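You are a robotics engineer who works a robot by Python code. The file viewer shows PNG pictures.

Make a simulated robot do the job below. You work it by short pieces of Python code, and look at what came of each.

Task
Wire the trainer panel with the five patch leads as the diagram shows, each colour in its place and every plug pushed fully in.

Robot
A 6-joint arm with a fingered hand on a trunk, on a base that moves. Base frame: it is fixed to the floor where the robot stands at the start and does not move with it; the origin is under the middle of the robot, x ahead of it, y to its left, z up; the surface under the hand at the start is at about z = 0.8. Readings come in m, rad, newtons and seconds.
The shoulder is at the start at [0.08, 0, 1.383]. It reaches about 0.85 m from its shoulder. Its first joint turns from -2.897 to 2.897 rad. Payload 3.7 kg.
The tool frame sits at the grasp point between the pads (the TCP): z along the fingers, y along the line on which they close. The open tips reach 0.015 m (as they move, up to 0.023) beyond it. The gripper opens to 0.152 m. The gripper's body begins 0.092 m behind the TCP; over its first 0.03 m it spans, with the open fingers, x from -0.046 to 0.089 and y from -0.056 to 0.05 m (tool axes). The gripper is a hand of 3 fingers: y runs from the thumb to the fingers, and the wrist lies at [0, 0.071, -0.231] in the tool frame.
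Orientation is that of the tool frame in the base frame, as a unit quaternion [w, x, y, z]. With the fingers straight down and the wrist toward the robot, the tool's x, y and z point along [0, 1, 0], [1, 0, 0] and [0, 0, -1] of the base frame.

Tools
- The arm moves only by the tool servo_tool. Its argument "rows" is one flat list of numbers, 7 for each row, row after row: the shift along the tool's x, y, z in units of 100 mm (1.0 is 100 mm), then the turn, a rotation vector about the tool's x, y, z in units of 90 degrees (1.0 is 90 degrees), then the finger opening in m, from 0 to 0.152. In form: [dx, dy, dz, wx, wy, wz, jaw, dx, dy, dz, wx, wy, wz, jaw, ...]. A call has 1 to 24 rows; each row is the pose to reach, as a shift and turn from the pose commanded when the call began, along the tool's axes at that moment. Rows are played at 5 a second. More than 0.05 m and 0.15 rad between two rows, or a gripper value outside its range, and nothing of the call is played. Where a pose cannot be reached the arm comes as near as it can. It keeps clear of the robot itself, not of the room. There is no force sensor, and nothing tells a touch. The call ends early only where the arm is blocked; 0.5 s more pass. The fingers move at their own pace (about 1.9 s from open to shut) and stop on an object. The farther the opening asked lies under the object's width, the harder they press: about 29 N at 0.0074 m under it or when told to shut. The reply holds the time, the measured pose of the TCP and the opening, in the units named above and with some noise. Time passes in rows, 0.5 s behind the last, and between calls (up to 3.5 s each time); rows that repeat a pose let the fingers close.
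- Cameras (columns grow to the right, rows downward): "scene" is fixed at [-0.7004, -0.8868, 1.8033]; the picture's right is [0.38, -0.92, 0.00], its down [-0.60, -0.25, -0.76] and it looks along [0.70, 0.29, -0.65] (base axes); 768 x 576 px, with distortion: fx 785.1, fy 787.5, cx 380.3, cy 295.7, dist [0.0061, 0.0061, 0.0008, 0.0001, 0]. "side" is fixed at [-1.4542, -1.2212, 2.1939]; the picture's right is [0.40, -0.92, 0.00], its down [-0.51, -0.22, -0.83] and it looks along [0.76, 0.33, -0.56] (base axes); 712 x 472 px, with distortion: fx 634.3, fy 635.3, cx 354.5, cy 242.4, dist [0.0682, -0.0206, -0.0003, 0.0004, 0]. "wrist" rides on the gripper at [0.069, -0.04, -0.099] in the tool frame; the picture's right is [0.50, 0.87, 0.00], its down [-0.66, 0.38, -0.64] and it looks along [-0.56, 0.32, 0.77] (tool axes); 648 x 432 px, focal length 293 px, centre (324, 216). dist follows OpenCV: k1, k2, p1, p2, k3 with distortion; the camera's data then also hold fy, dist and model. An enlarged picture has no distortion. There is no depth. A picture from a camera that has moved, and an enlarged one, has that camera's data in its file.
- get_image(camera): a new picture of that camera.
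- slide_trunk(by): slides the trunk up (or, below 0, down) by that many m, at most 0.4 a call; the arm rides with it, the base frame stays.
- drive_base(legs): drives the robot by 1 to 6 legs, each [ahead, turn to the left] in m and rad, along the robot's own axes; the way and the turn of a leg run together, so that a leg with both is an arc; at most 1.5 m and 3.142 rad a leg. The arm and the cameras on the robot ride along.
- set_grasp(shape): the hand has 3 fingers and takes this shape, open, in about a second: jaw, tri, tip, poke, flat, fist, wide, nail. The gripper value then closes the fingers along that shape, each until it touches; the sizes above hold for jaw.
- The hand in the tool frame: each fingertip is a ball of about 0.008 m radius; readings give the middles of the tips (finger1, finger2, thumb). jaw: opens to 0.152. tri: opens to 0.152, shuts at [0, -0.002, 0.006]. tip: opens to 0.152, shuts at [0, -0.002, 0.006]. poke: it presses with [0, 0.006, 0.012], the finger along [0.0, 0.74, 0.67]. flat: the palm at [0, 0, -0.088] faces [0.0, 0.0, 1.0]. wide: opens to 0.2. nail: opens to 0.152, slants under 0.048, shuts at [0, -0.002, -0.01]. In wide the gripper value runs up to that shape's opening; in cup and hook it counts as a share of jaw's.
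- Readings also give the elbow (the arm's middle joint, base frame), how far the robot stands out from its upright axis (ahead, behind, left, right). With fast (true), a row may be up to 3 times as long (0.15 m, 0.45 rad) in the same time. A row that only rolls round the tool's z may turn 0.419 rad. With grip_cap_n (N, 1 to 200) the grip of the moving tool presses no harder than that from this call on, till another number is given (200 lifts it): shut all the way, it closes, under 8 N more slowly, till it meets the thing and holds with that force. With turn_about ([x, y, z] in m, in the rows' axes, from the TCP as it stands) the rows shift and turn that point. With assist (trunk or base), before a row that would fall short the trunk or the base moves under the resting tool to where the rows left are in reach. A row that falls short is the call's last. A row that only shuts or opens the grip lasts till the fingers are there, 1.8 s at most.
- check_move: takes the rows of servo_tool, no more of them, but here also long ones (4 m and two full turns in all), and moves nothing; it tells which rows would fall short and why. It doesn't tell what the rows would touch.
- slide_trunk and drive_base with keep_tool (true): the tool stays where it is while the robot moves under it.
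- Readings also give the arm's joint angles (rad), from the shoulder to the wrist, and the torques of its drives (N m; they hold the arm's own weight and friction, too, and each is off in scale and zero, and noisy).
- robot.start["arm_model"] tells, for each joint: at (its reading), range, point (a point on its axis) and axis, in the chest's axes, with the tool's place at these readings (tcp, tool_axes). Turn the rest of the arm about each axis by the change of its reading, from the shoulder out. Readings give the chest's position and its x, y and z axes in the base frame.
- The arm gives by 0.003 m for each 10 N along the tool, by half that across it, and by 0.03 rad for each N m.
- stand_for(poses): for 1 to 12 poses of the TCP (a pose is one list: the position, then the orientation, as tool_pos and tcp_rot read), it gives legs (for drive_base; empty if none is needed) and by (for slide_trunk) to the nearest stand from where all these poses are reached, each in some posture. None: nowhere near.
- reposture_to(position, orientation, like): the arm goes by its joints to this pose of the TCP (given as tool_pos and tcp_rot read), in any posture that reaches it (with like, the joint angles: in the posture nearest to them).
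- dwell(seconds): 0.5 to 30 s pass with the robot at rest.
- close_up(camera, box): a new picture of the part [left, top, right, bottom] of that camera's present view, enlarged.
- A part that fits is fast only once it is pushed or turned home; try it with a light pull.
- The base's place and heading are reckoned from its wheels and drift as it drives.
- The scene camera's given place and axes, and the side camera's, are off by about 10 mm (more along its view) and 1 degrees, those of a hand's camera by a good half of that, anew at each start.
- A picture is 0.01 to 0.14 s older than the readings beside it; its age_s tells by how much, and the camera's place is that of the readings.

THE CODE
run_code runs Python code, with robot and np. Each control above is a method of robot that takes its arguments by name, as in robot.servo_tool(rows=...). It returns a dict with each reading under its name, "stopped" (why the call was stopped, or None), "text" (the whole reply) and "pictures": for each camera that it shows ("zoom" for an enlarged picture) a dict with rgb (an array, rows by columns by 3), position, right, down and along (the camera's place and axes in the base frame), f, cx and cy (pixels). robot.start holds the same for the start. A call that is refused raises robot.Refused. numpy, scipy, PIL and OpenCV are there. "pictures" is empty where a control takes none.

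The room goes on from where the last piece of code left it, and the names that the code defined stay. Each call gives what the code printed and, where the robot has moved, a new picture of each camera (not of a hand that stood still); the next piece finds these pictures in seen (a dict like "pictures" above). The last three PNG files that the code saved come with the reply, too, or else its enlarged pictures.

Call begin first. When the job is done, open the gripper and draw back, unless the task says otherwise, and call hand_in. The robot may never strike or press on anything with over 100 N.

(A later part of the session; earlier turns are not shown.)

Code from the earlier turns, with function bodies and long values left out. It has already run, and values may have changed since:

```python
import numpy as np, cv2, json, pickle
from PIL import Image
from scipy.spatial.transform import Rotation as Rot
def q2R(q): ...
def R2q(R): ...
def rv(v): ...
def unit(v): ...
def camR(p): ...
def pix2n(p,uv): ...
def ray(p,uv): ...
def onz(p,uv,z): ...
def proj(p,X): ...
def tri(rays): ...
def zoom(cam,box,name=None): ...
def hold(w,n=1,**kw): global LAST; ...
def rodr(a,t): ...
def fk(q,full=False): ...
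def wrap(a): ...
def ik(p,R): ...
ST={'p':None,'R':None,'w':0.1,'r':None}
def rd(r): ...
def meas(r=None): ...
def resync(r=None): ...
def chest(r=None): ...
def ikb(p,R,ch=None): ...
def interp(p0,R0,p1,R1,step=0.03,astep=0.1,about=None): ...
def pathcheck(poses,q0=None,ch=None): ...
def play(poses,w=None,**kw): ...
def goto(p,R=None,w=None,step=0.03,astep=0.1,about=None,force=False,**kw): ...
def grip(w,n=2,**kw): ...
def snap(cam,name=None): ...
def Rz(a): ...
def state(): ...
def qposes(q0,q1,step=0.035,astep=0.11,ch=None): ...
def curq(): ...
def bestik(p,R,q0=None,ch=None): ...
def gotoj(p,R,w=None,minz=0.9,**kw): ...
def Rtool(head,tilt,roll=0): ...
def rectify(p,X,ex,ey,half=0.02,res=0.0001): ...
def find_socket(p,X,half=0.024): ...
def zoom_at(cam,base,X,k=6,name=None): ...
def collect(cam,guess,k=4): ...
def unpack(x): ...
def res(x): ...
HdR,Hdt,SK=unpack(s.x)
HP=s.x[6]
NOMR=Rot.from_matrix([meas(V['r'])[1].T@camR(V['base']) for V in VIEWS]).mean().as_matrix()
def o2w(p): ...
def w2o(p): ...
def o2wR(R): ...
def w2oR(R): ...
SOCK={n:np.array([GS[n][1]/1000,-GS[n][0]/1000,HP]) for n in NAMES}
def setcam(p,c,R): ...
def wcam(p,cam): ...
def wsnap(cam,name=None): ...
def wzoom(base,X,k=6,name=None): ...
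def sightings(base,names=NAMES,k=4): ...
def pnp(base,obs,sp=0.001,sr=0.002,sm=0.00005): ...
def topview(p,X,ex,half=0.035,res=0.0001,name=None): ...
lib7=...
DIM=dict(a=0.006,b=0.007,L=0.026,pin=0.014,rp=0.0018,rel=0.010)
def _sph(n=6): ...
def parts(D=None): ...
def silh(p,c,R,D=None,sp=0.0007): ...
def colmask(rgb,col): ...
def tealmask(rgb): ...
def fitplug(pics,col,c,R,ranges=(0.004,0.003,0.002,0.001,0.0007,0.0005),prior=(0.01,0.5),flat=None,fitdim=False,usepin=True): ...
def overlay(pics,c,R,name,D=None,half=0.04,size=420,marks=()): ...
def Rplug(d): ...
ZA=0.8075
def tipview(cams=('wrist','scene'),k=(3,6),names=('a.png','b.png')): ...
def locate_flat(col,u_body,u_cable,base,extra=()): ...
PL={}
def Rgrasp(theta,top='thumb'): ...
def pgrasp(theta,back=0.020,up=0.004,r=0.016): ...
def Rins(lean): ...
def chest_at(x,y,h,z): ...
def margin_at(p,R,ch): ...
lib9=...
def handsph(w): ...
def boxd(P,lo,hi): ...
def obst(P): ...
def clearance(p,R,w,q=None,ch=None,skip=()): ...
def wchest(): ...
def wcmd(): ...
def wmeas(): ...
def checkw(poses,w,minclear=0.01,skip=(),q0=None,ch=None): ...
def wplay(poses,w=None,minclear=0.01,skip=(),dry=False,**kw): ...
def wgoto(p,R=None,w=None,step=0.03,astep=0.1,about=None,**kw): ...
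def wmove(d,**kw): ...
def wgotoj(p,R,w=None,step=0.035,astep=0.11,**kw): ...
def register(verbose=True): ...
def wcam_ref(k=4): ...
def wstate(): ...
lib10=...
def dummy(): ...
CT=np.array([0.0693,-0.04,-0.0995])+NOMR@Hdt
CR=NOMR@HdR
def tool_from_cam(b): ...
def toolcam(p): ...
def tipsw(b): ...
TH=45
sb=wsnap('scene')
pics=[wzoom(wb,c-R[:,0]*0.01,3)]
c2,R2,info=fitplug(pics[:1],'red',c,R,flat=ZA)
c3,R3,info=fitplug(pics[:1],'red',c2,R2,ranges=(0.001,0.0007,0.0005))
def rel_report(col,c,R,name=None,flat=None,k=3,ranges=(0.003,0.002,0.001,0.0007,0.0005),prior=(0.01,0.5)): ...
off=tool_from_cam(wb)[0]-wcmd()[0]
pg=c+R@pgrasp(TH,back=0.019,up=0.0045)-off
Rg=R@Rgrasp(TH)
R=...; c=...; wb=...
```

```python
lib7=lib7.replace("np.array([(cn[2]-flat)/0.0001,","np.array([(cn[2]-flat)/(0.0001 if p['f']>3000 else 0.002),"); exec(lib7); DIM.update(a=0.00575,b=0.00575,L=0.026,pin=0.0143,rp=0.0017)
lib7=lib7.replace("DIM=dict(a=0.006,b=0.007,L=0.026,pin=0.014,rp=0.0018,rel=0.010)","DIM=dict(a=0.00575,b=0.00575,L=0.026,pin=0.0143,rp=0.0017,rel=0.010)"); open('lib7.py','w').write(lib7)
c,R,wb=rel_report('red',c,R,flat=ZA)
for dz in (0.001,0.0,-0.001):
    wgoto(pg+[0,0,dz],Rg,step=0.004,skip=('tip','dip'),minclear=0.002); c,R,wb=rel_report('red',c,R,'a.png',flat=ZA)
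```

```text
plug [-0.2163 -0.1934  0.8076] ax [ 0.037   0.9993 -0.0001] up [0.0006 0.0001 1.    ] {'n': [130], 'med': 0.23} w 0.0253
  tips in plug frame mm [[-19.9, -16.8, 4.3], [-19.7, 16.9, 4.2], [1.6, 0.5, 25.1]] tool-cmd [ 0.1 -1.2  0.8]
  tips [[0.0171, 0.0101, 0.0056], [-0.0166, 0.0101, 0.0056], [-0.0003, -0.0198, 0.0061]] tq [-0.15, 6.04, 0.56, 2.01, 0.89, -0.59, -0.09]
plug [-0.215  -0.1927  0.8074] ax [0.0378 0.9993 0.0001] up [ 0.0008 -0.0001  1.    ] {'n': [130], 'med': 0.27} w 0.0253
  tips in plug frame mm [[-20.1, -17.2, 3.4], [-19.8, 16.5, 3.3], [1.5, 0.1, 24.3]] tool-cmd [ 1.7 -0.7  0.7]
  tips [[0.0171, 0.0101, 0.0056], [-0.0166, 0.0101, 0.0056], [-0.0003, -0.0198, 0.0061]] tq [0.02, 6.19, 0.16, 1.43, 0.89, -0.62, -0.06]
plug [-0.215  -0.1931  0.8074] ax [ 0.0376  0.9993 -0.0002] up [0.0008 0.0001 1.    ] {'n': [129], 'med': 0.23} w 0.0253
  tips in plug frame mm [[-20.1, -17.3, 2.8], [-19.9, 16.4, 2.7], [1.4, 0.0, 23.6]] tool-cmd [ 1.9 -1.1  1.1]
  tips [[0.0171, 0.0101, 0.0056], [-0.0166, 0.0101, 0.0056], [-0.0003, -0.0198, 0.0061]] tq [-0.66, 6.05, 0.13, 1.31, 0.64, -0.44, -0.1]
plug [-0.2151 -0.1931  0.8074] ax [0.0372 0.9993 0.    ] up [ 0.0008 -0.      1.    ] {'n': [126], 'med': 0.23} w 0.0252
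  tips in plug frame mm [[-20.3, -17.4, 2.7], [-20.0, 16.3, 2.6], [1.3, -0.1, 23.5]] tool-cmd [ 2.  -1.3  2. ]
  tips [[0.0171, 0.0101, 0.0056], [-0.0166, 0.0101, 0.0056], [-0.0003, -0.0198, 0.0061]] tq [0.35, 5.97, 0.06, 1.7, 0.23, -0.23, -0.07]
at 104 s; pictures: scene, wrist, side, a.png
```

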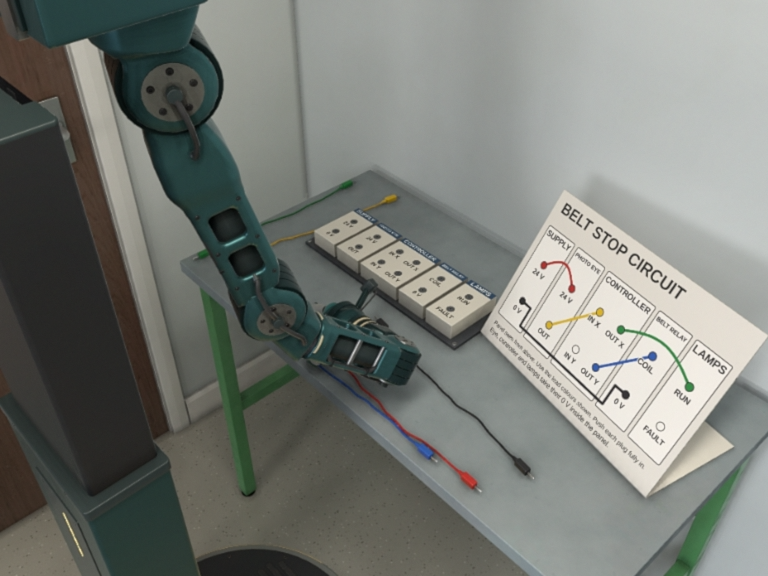

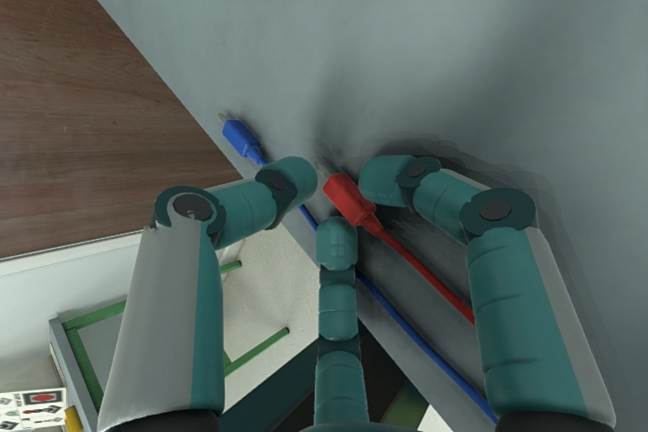

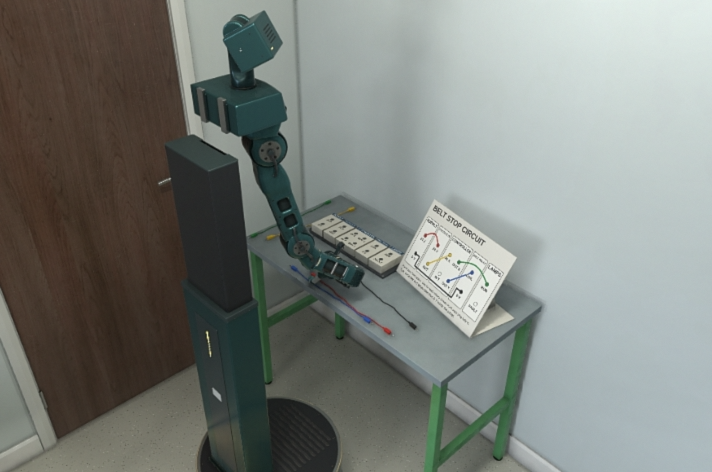

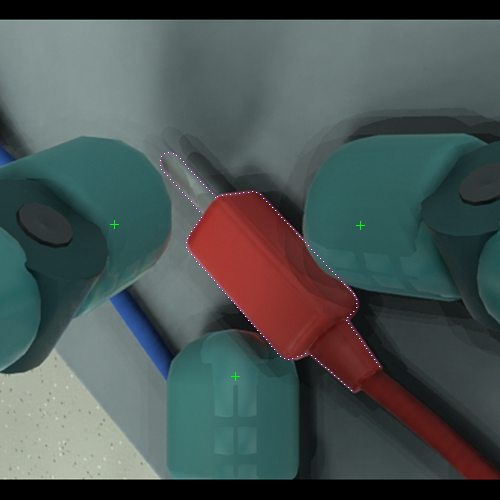

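```python
grip(0.0,3,grip_cap_n=5); c,R,wb=rel_report('red',c,R,'a.png',ranges=(0.004,0.003,0.002,0.001,0.0007,0.0005))
grip(0.0,5); c,R,wb=rel_report('red',c,R,'b.png')
```

```text
plug [-0.2157 -0.1934  0.8085] ax [0.0474 0.9989 0.0054] up [ 0.058  -0.0081  0.9983] {'n': [59], 'med': 0.16} w 0.0059
  tips in plug frame mm [[-19.2, -12.7, 4.6], [-18.4, 12.5, 3.0], [-12.1, 0.1, 13.3]] tool-cmd [ 1.4 -2.3  2.3]
  tips [[0.0123, 0.0076, 0.0054], [-0.0129, 0.007, 0.0061], [0.0001, -0.0041, 0.0038]] tq [0.09, 6.23, 0.26, 1.88, 0.82, -0.67, -0.05]
plug [-0.2154 -0.1934  0.8087] ax [0.0955 0.9925 0.0758] up [ 0.1209 -0.0871  0.9888] {'n': [58], 'med': 0.17} w 0.0056
  tips in plug frame mm [[-16.9, -12.0, 6.7], [-18.7, 12.1, 3.4], [-10.1, 0.8, 12.7]] tool-cmd [ 1.5 -2.4  2.4]
  tips [[0.0115, 0.0064, 0.0063], [-0.0129, 0.007, 0.0061], [0.0, -0.0041, 0.0054]] tq [-0.28, 5.79, 0.11, 1.72, 0.87, -0.52, -0.04]
at 107 s; pictures: scene, wrist, side, a.png, b.png
```

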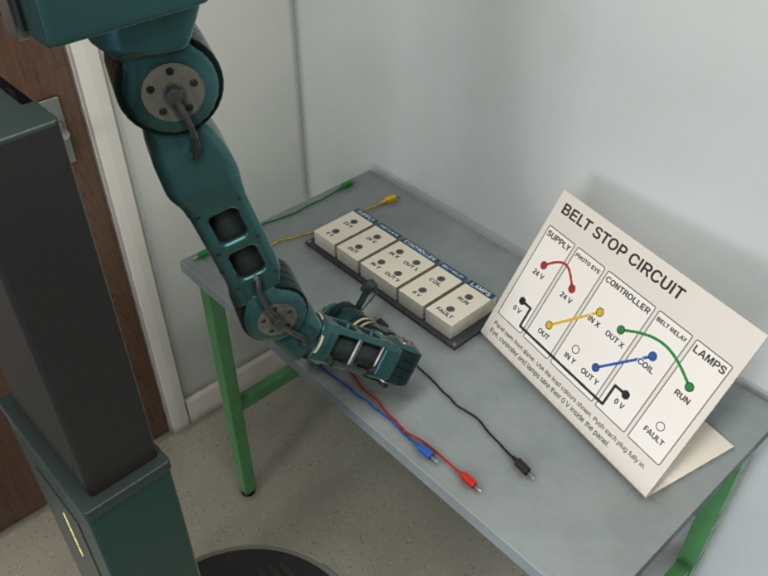

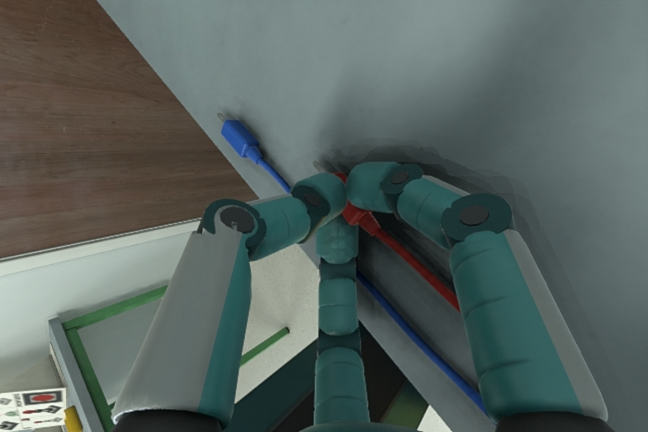

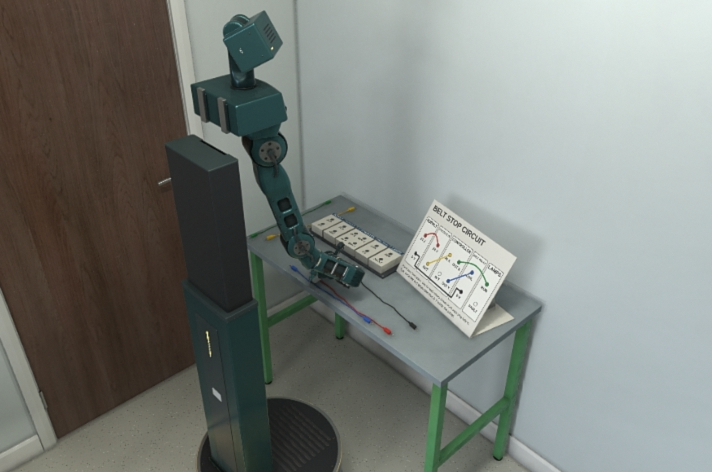

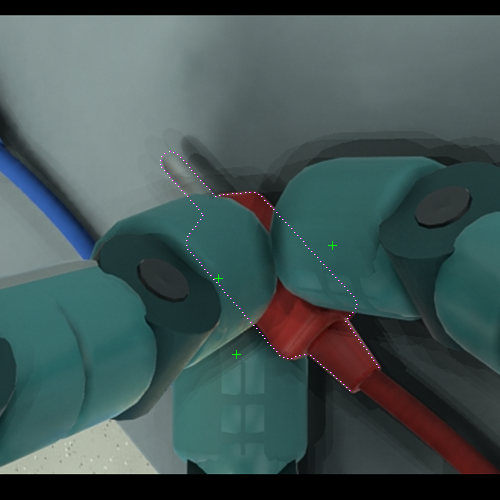

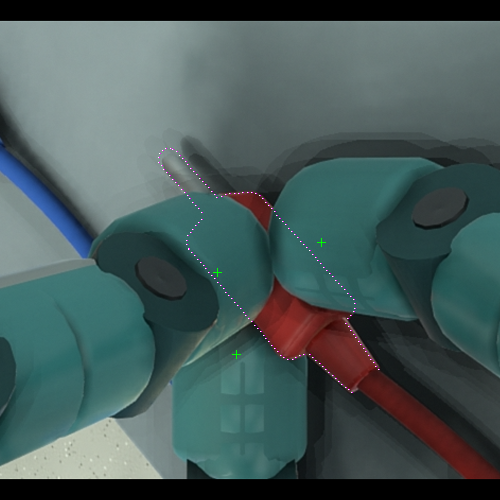

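```python
def inhand(col,c_t,R_t,name=None,ranges=(0.003,0.002,0.001,0.0007,0.0005),prior=(0.003,0.15),k=3,extra=(),verbose=True,wb=None):
    """plug pose in the tool frame from the hand camera (plus fixed cameras in extra)"""
    wb=wb or wsnap('wrist'); pt,Rt=tool_from_cam(wb); c=pt+Rt@c_t; R=Rt@R_t
    pics=[wzoom(wb,c-R[:,0]*0.008,k)]+[wzoom(wsnap(e),c-R[:,0]*0.008,6) for e in extra]
    c2,R2,info=fitplug(pics,col,c,R,ranges=ranges,prior=prior); T=tipsw(wb)
    ct,Rt2=Rt.T@(c2-pt),Rt.T@R2
    if verbose:
        print('in hand c',np.round(ct*1000,1),'ax',Rt2[:,0],'tilt from z %.1f'%np.degrees(np.arccos(Rt2[2,0])),'tip',np.round((ct+Rt2[:,0]*DIM['pin'])*1000,1),info,'w',ST['r']['width'])
        print('  tips in plug frame mm',[np.round(R2.T@(t-c2)*1000,1).tolist() for t in T])
    if name: overlay(pics,c2,R2,name,marks=T,size=500 if len(pics)<3 else 400)
    return ct,Rt2
pt,Rt=tool_from_cam(wb); ct=Rt.T@(np.array([-0.2151,-0.1931,0.8074])-pt); RT=Rt.T@PL['red1'][1]
wmove([0,0,0.012],step=0.004,skip=('table',)); ct,RT=inhand('red',ct,RT,'a.png')
wmove([0,0,0.03],step=0.01,skip=('table',)); ct,RT=inhand('red',ct,RT,'b.png'); print(ST['r']['fingertips'])
```

```text
in hand c [-1.3 -2.8 22.8] ax [-0.0105 -0.6846  0.7289] tilt from z 43.2 tip [ -1.4 -12.6  33.3] {'n': [52], 'med': 0.13} w 0.0067
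  tips in plug frame mm [[-18.5, -12.5, 5.0], [-18.8, 11.9, 4.0], [-12.7, -1.7, 14.9]]
in hand c [-1.2 -2.9 22.4] ax [-0.0139 -0.6832  0.7301] tilt from z 43.1 tip [ -1.4 -12.7  32.9] {'n': [58], 'med': 0.11} w 0.0067
  tips in plug frame mm [[-18.3, -12.3, 4.7], [-18.5, 12.1, 3.5], [-12.5, -1.5, 14.5]]
[[0.0115, 0.0064, 0.0063], [-0.0129, 0.007, 0.0061], [0.001, -0.0049, 0.0035]]
at 110 s; pictures: scene, wrist, side, a.png, b.png
```

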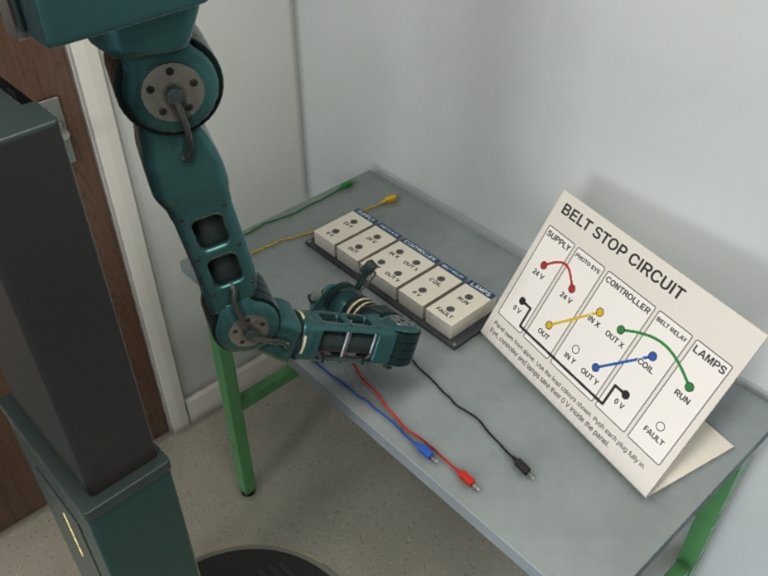

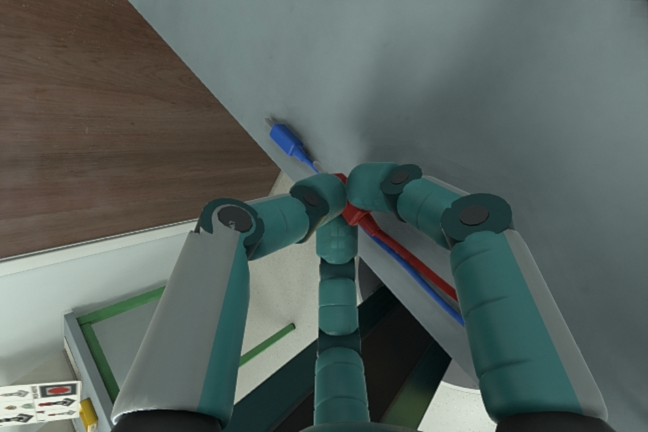

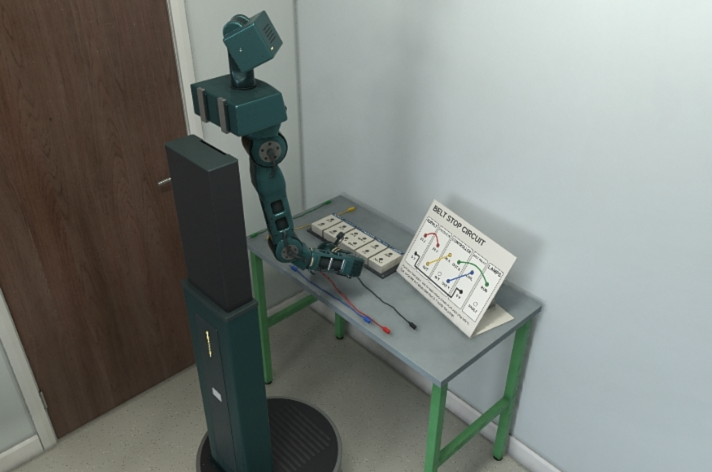

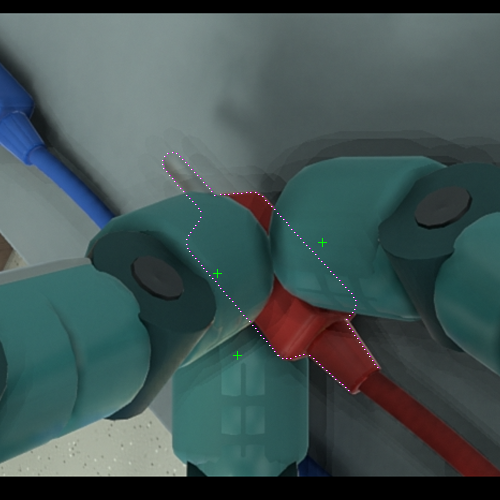

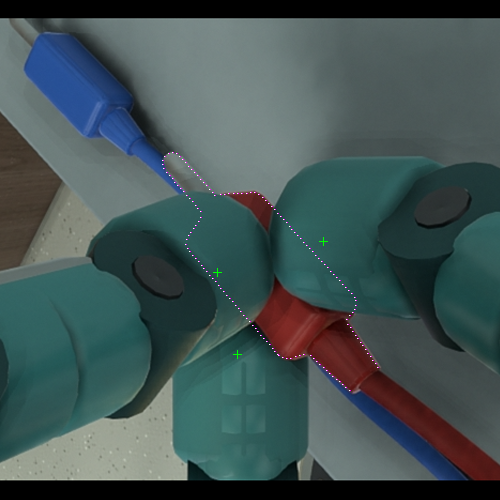

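```python
wmove([0.04,0.01,-0.015],step=0.015,skip=('table',))
for cap in (9,14):
    grip(0.0,5,grip_cap_n=cap); ct,RT=inhand('red',ct,RT,'a.png'); print(ST['r']['fingertips'])
print(ST['r']['text'])
```

```text
in hand c [-1.3 -2.3 22.4] ax [-0.0095 -0.6635  0.7481] tilt from z 41.6 tip [ -1.4 -11.8  33.1] {'n': [57], 'med': 0.09} w 0.0064
  tips in plug frame mm [[-18.8, -11.8, 6.0], [-19.5, 11.2, 4.3], [-12.4, -1.1, 14.4]]
[[0.0109, 0.0059, 0.0048], [-0.0121, 0.0072, 0.0046], [0.0005, -0.0049, 0.0036]]
in hand c [-1.4 -1.9 22.5] ax [-0.0123 -0.6484  0.7612] tilt from z 40.4 tip [ -1.6 -11.2  33.3] {'n': [60], 'med': 0.12} w 0.0059
  tips in plug frame mm [[-18.6, -11.9, 5.9], [-19.4, 11.1, 4.3], [-12.8, -1.1, 12.7]]
[[0.0109, 0.0059, 0.0048], [-0.0121, 0.0072, 0.0046], [0.0002, -0.0032, 0.0045]]
time_s: 113.8
tool_pos: [0.2396, -0.3792, 0.8465]
tcp_rot: [-0.374, 0.9, -0.207, 0.088]
width: 0.0059
shape: jaw
fingertips: [[0.0109, 0.0059, 0.0048], [-0.0121, 0.0072, 0.0046], [0.0002, -0.0032, 0.0045]]
joint angles: [0.291, 0.169, 0.0, 0.864, 1.379, -1.723, 1.007]
joint torques: [-0.19, 7.3, 0.17, 2.29, 1.06, -0.55, -0.02]
elbow: [-0.0162, -0.4394, 1.1238]
joints allow a turn about the tool's z of: [1.571, -4.363]
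trunk travel left (down, up): [-0.814, 0.026]
robot x, y, heading: [-0.1575, -0.3524, -0.391]
stands out: [0.471, 0.268, 0.304, 0.304]
chest position: [-0.1586, -0.3527, 1.4537]
chest axes: [[0.924, -0.3823, 0.0], [0.3823, 0.924, 0.0], [0.0, 0.0, 1.0]]
at 114 s; pictures: scene, wrist, side, a.png
```

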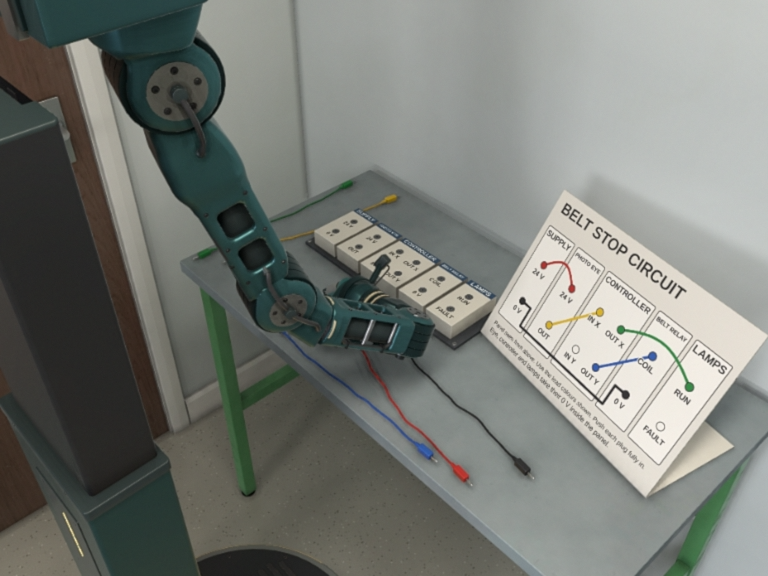

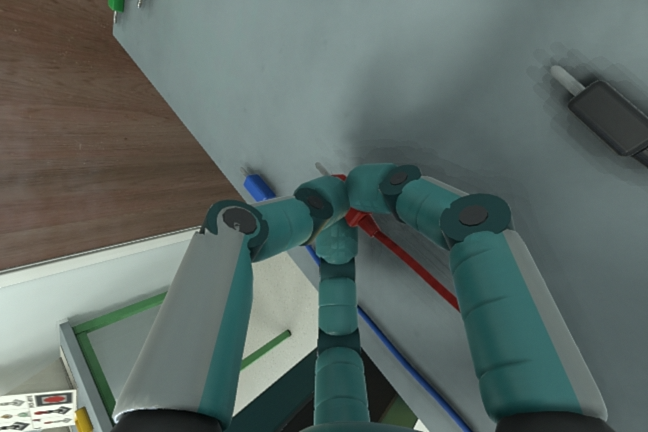

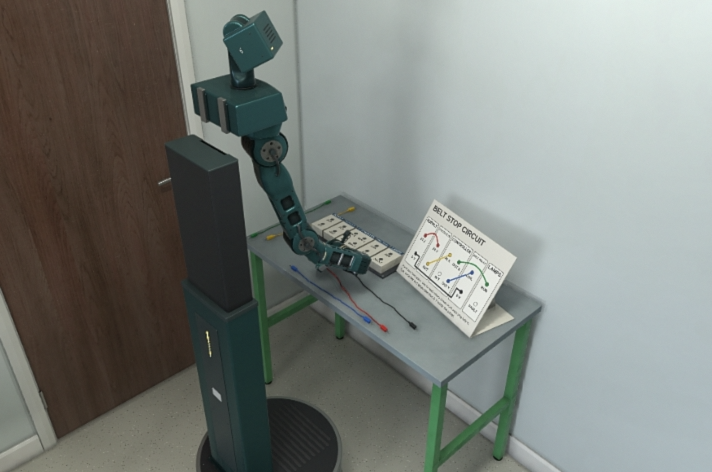

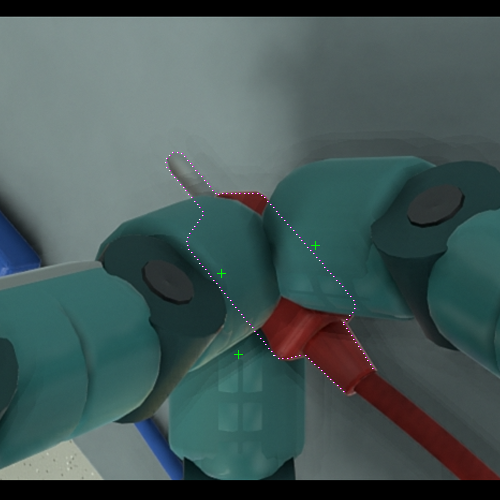

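```python
grip(0.0,1,grip_cap_n=8)
def tool_for(c,R): 
    Rt=R@RT.T; return np.array(c)-Rt@ct,Rt
def plug_now(p=None):
    pt,Rt=p or wcmd(); return pt+Rt@ct,Rt@RT
def Rhp(head,pitch): return Rz(np.radians(head))@rv([0,np.radians(pitch),0])
def plugpath(way,step=0.025,astep=0.09):
    poses=[];p0,R0=wcmd()
    for c,R in way:
        p1,R1=tool_for(c,R); poses+=interp(p0,R0,p1,R1,step,astep,about=ct); p0,R0=p1,R1
    return poses
print(plug_now())
S=SOCK['sup24']
way=[([-0.16,-0.15,0.88],Rhp(95,20)),([-0.14,-0.08,0.92],Rhp(120,55)),([-0.10,-0.02,0.93],Rhp(165,85)),([-0.02,0.0,0.92],Rhp(195,90)),(S+[0,0,0.04],Rhp(200,90)),(S,Rhp(200,90))]
c0,C0=wchest()
for zc_ in (1.45,1.40,1.36,1.32,1.28):
    print(zc_,checkw(plugpath(way),0.01,ch=(np.r_[c0[:2],zc_],C0),minclear=0))
dummy()
```

```text
(array([-0.178 , -0.1816,  0.8316]), array([[ 0.0286, -0.9991,  0.0319],
       [ 0.9965,  0.0311,  0.078 ],
       [-0.0789,  0.0296,  0.9964]]))
1.45 {'ok': False, 'why': 'reach', 'p': array([ 0.0374, -0.0038,  0.902 ])}
1.4 {'ok': False, 'margin': 0.01, 'slack': 0.004, 'jump': 0.51, 'clear': (-0.0052, 'thtip', 'panel'), 'q': array([-0.5855,  0.8128,  0.    ,  0.4711,  0.0108, -1.2741,  0.2226])}
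1.36 {'ok': False, 'margin': -0.12, 'slack': 0.024, 'jump': 0.69, 'clear': (-0.0052, 'thtip', 'panel'), 'q': array([-0.5855,  0.7263,  0.    ,  0.8066,  0.0104, -1.523 ,  0.2252])}
1.32 {'ok': False, 'margin': -0.24, 'slack': 0.042, 'jump': 0.85, 'clear': (-0.0052, 'thtip', 'panel'), 'q': array([-0.5855,  0.7098,  0.    ,  0.9911,  0.0104, -1.691 ,  0.227 ])}
1.28 {'ok': False, 'margin': -0.36, 'slack': 0.058, 'jump': 0.99, 'clear': (-0.0052, 'thtip', 'panel'), 'q': array([-0.5855,  0.7206,  0.    ,  1.122 ,  0.0107, -1.8327,  0.2285])}
at 114 s; pictures: scene, wrist, side, z.png
```

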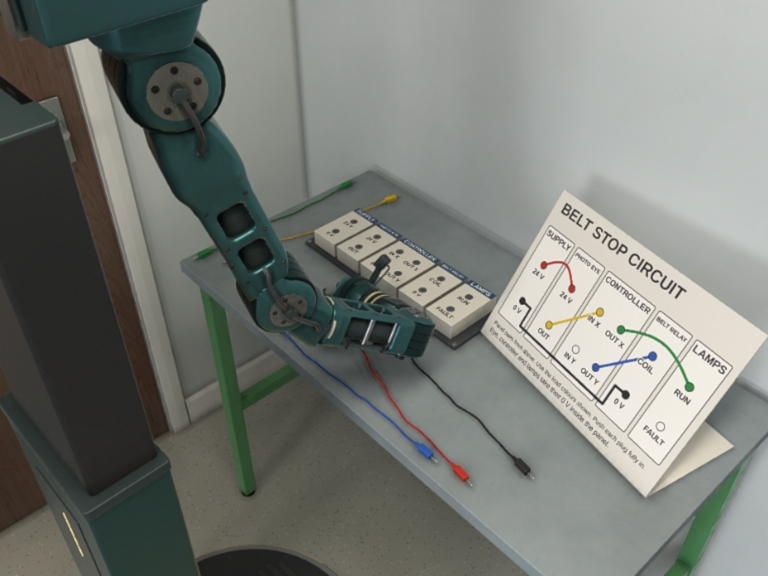

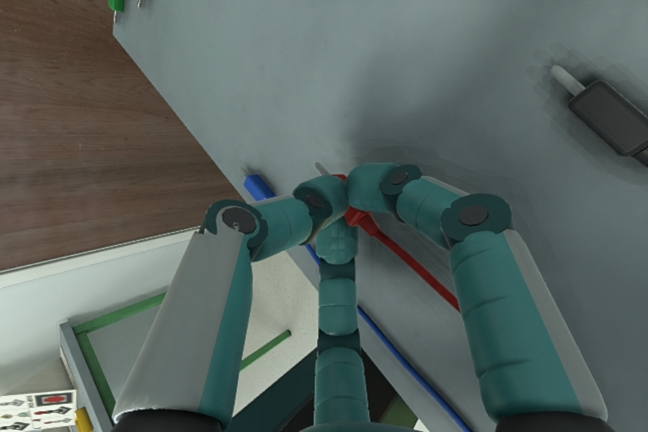

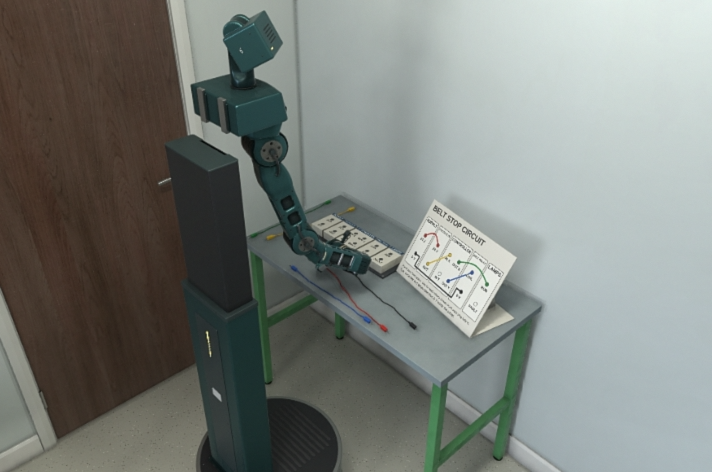

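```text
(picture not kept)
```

```python
lib9=lib9.replace("""        k=np.clip((r-0.016)/0.068,0,1)""","""        r=w/2+0.008 if w>0.002 else (0.004 if n==TOPF[0] else 0.014)
        k=np.clip((r-0.016)/0.068,0,1)""").replace("PLUGGED={}","PLUGGED=globals().get('PLUGGED',{}); TOPF=globals().get('TOPF',['th'])"); exec(lib9); open('lib9.py','w').write(lib9)
way=[([-0.16,-0.15,0.88],Rhp(95,20)),([-0.13,-0.08,0.91],Rhp(120,55)),([-0.08,-0.02,0.915],Rhp(165,85)),([-0.04,0.0,0.91],Rhp(190,90))]
print(wplay(plugpath(way[:2],0.02,0.07),minclear=0.005)); ct,RT=inhand('red',ct,RT)
print(wplay(plugpath(way[2:],0.02,0.07),minclear=0.005)); ct,RT=inhand('red',ct,RT,'a.png',extra=('scene',))
```

```text
{'ok': True, 'margin': 0.27, 'slack': 0.046, 'jump': 0.16, 'clear': (0.0357, 'f2tip', 'table'), 'q': array([-0.503 ,  0.3684,  0.    ,  1.4135,  0.6131, -1.7336,  1.661 ])}
in hand c [-1.4 -1.7 23.3] ax [-0.0011 -0.6511  0.759 ] tilt from z 40.6 tip [ -1.4 -11.   34.2] {'n': [62], 'med': 0.15} w 0.0065
  tips in plug frame mm [[-19.0, -12.1, 6.7], [-20.0, 10.9, 5.1], [-13.1, -0.9, 14.3]]
{'ok': True, 'margin': 0.24, 'slack': 0.064, 'jump': 0.07, 'clear': (0.0698, 'thtip', 'panel'), 'q': array([-0.7458,  0.4707,  0.    ,  1.1739, -0.0045, -1.6346,  0.5587])}
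in hand c [ 0.1 -2.  21.2] ax [ 0.005  -0.6251  0.7805] tilt from z 38.7 tip [  0.2 -10.9  32.3] {'n': [64, 30], 'med': 0.65} w 0.0064
  tips in plug frame mm [[-17.7, -10.8, 4.1], [-18.7, 12.2, 3.2], [-12.1, 0.1, 12.2]]
at 123 s; pictures: scene, wrist, side, a.png
```

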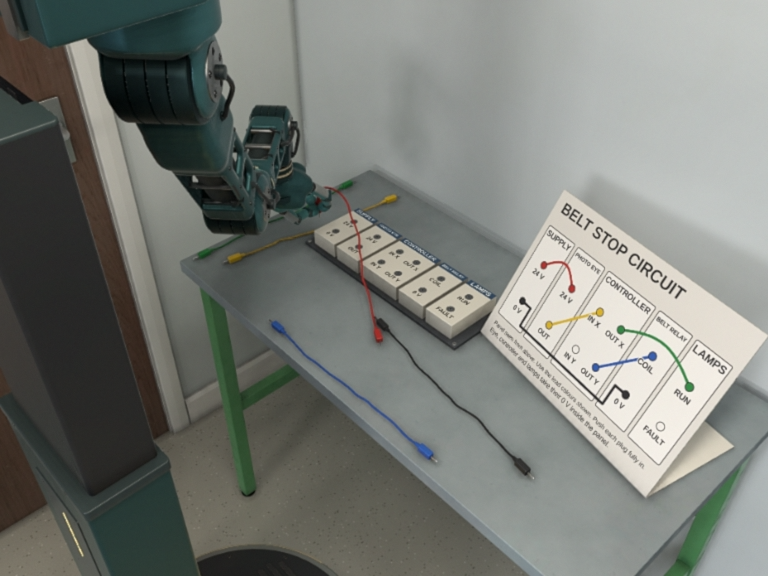

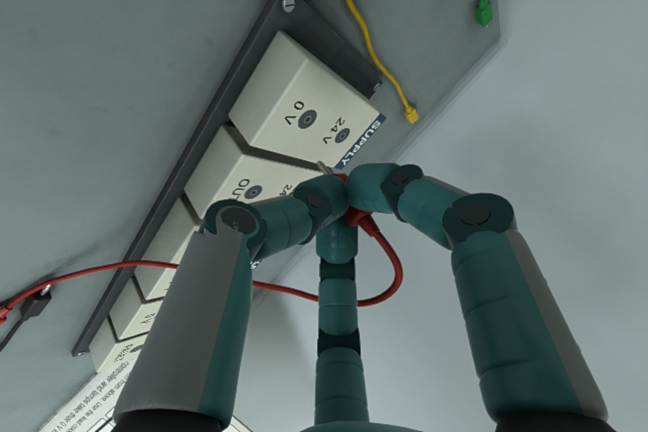

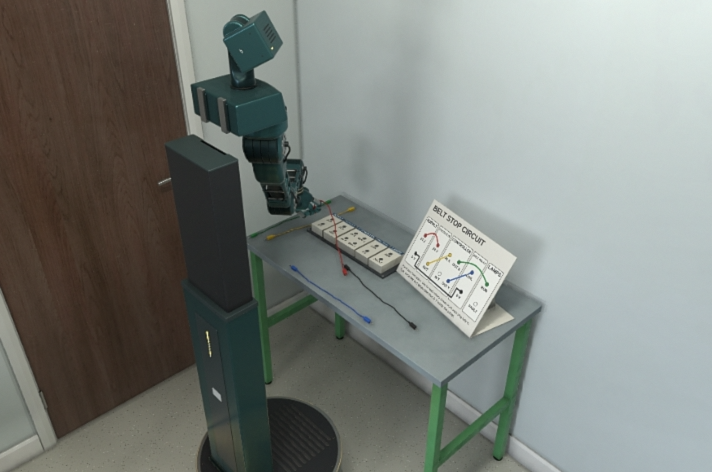

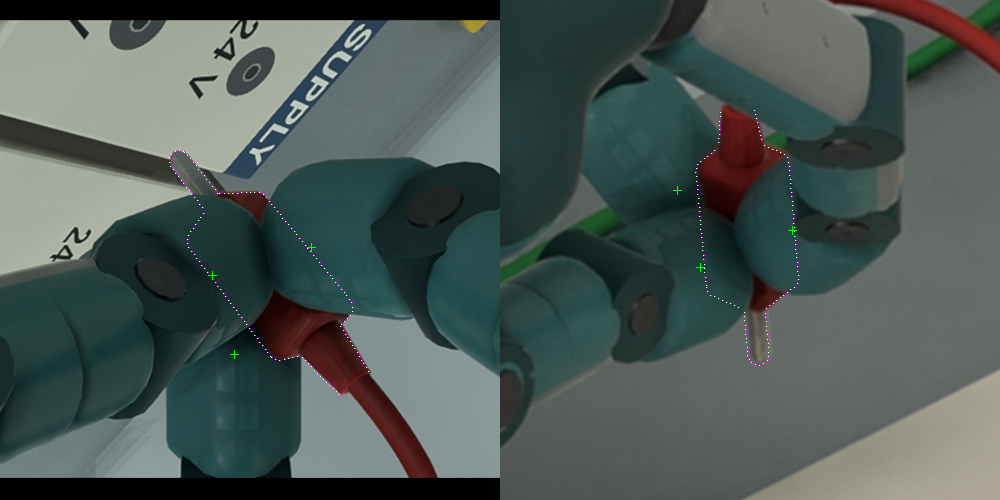

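```python
def trunk_to(z,keep=True):
    d=z-ST['r']['chest position'][2]
    if abs(d)<0.005: return
    p,R=ST['p'],ST['R']; r=rd(robot.slide_trunk(by=float(d),keep_tool=keep))
    if r['stopped']: print(r['text'])
    resync()
trunk_to(1.38); wstate()
def measure_at(col,sock,name='a.png',extra=('scene',),ranges=(0.002,0.0015,0.001,0.0007,0.0005)):
    global ct,RT
    wb=wcam_ref(); pt,Rt=tool_from_cam(wb); c=pt+Rt@ct; R=Rt@RT
    pics=[wzoom(wb,c-R[:,0]*0.006,4)]+[wzoom(wsnap(e),c-R[:,0]*0.008,6) for e in extra]
    c2,R2,info=fitplug(pics,col,c,R,ranges=ranges,prior=(0.002,0.1))
    ct,RT=Rt.T@(c2-pt),Rt.T@R2; tip=c2+R2[:,0]*DIM['pin']; S=SOCK[sock]
    print('pnp',wb.get('pnp',[0,0,0])[2],'tip-sock',np.round((tip-S)*1000,2),'face-sock',np.round((c2-S)*1000,2),'ax',R2[:,0],info,'ct',np.round(ct*1000,1),'tilt %.1f'%np.degrees(np.arccos(RT[2,0])),'tool-cmd',np.round((pt-wcmd()[0])*1000,1))
    print('   tq',ST['r']['joint torques'],'w',ST['r']['width'])
    if name: overlay(pics,c2,R2,name,marks=[S],size=500,half=0.035)
    return c2,R2,pt,Rt
LEAN=195
print(wplay(plugpath([(S+[0,0,0.045],Rhp(LEAN,90)),(S+[0,0,0.0143+0.008],Rhp(LEAN,90))],0.015),minclear=0.005))
c2,R2,pt,Rt=measure_at('red','sup24')
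```

```text
t 124.8 p [-0.0523 -0.0019  0.929 ] w 0.0063 tips [[0.0109, 0.0059, 0.0048], [-0.0121, 0.0072, 0.0046], [-0.0005, -0.0027, 0.0046]] q [-0.742, 0.496, 0.0, 1.417, -0.003, -1.901, 0.557] chest z 1.38
{'ok': True, 'margin': 0.14, 'slack': 0.016, 'jump': 0.12, 'clear': (0.0224, 'thtip', 'panel'), 'q': array([-0.6063,  0.7919,  0.    ,  0.6928,  0.0036, -1.5079,  0.3633])}
pnp 7 tip-sock [ 1.84 -2.23  8.46] face-sock [ 1.46 -2.   22.76] ax [ 0.0264 -0.0159 -0.9995] {'n': [62, 45], 'med': 0.31} ct [-0.6 -1.6 22.1] tilt 37.7 tool-cmd [ 0.3 -1.5  0.9]
   tq [-0.62, 14.78, 0.45, 3.21, 0.01, 0.18, 0.03] w 0.006
at 127 s; pictures: scene, wrist, side, a.png
```

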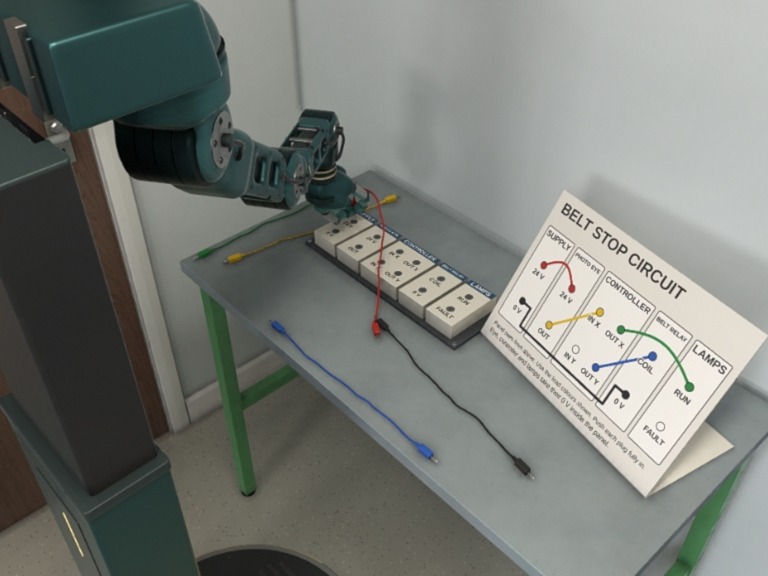

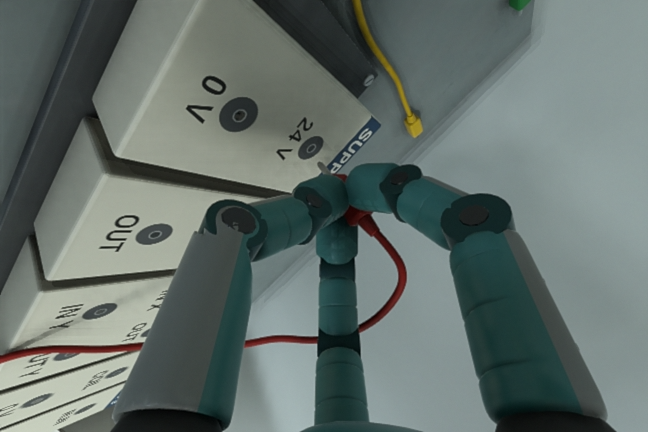

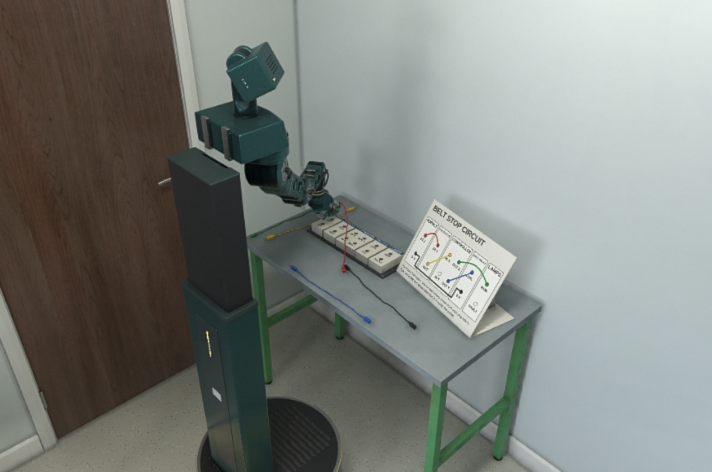

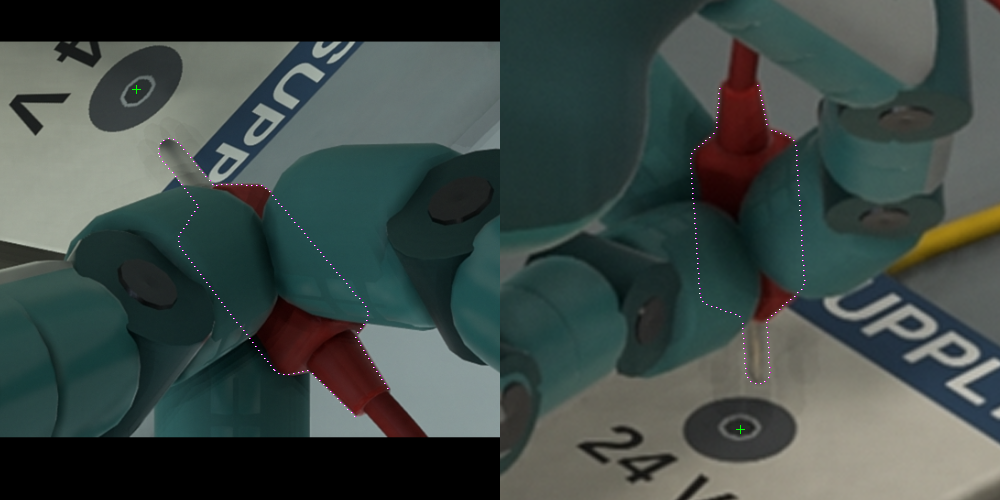

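```python
def correct(c2,R2,sock,h,rot=True,step=0.005,**kw):
    """move so that the measured plug stands upright with its pin tip h over the socket"""
    tip=c2+R2[:,0]*DIM['pin']; p0,R0=wcmd()
    dR=rv(np.cross(R2[:,0],[0,0,-1.])) if rot else np.eye(3)
    tipt=ct+RT[:,0]*DIM['pin']; tipc=p0+R0@tipt; R1=dR@R0
    p1=tipc+(SOCK[sock]+[0,0,h]-tip)-R1@tipt
    return wgoto(p1,R1,step=step,about=tipt,minclear=-0.002,**kw)
correct(c2,R2,'sup24',0.002); c2,R2,pt,Rt=measure_at('red','sup24')
```

```text
pnp 6 tip-sock [0.94 0.65 2.07] face-sock [ 1.    0.55 16.37] ax [-0.0042  0.007  -1.    ] {'n': [53, 50], 'med': 0.27} ct [-0.5 -1.6 22.1] tilt 37.7 tool-cmd [ 1.4 -1.1  1. ]
   tq [-0.16, 14.15, 0.45, 3.59, 0.03, -0.05, -0.03] w 0.006
at 128 s; pictures: scene, wrist, side, a.png
```

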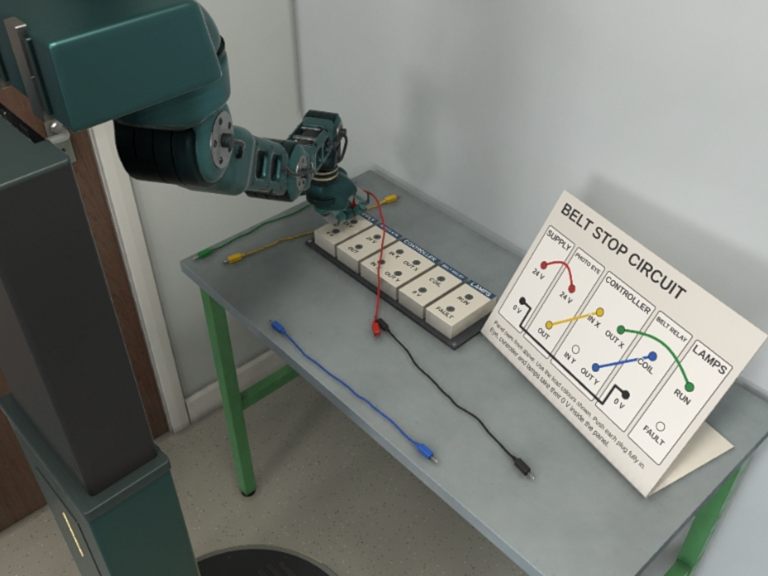

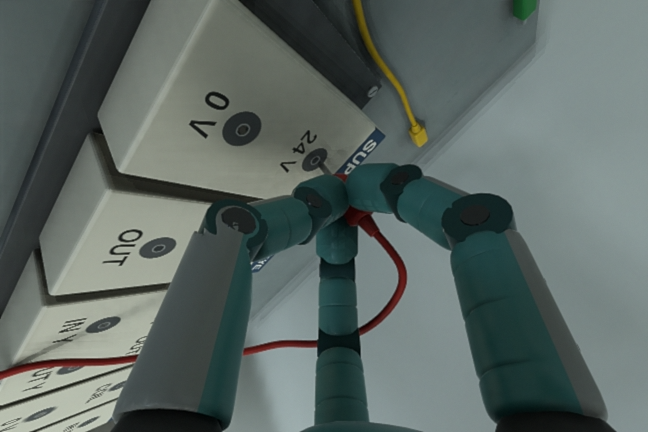

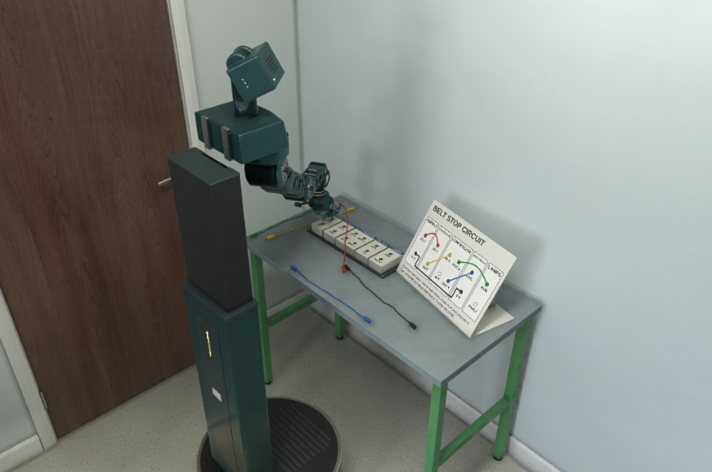

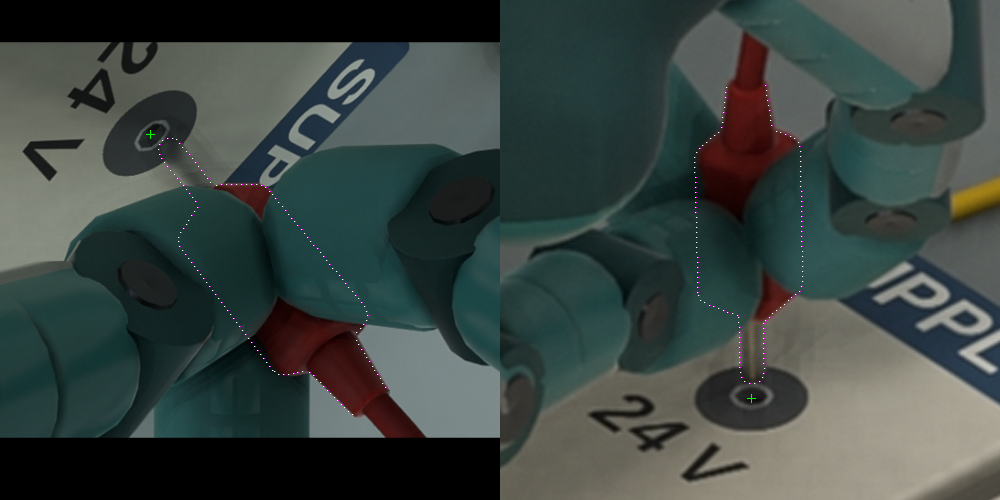

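```python
correct(c2,R2,'sup24',0.001,rot=False); c2,R2,pt,Rt=measure_at('red','sup24',None)
correct(c2,R2,'sup24',-0.002,rot=False,step=0.001); c2,R2,pt,Rt=measure_at('red','sup24','a.png')
if c2[2]-HP<0.0135:
    wmove([0,0,-0.003],step=0.001,minclear=-0.002); c2,R2,pt,Rt=measure_at('red','sup24','b.png')
```

```text
pnp 6 tip-sock [-1.16  0.55  0.86] face-sock [-1.18  0.44 15.16] ax [ 0.0014  0.0082 -1.    ] {'n': [55, 47], 'med': 0.29} ct [-0.4 -1.5 22. ] tilt 37.4 tool-cmd [ 0.1 -0.6  0.7]
   tq [-0.22, 14.51, 0.38, 3.44, -0.02, 0.14, -0.05] w 0.0064
pnp 6 tip-sock [ 0.03 -0.01 -1.7 ] face-sock [ 0.22 -0.16 12.6 ] ax [-0.0131  0.0105 -0.9999] {'n': [61, 47], 'med': 0.26} ct [-0.3 -1.7 22.1] tilt 38.1 tool-cmd [ 0.5 -0.7  1.2]
   tq [-0.39, 14.22, 0.28, 3.44, -0.03, 0.04, -0.03] w 0.0062
pnp 4 tip-sock [-1.43  0.15 -3.84] face-sock [-0.85  0.08 10.45] ax [-0.0405  0.0045 -0.9992] {'n': [52, 43], 'med': 0.38} ct [-0.2 -2.2 21.1] tilt 39.8 tool-cmd [ 0.5 -0.3  1.6]
   tq [-0.33, 12.94, 0.33, 2.87, 0.06, -0.07, -0.06] w 0.0062
at 132 s; pictures: scene, wrist, side, a.png, b.png
```

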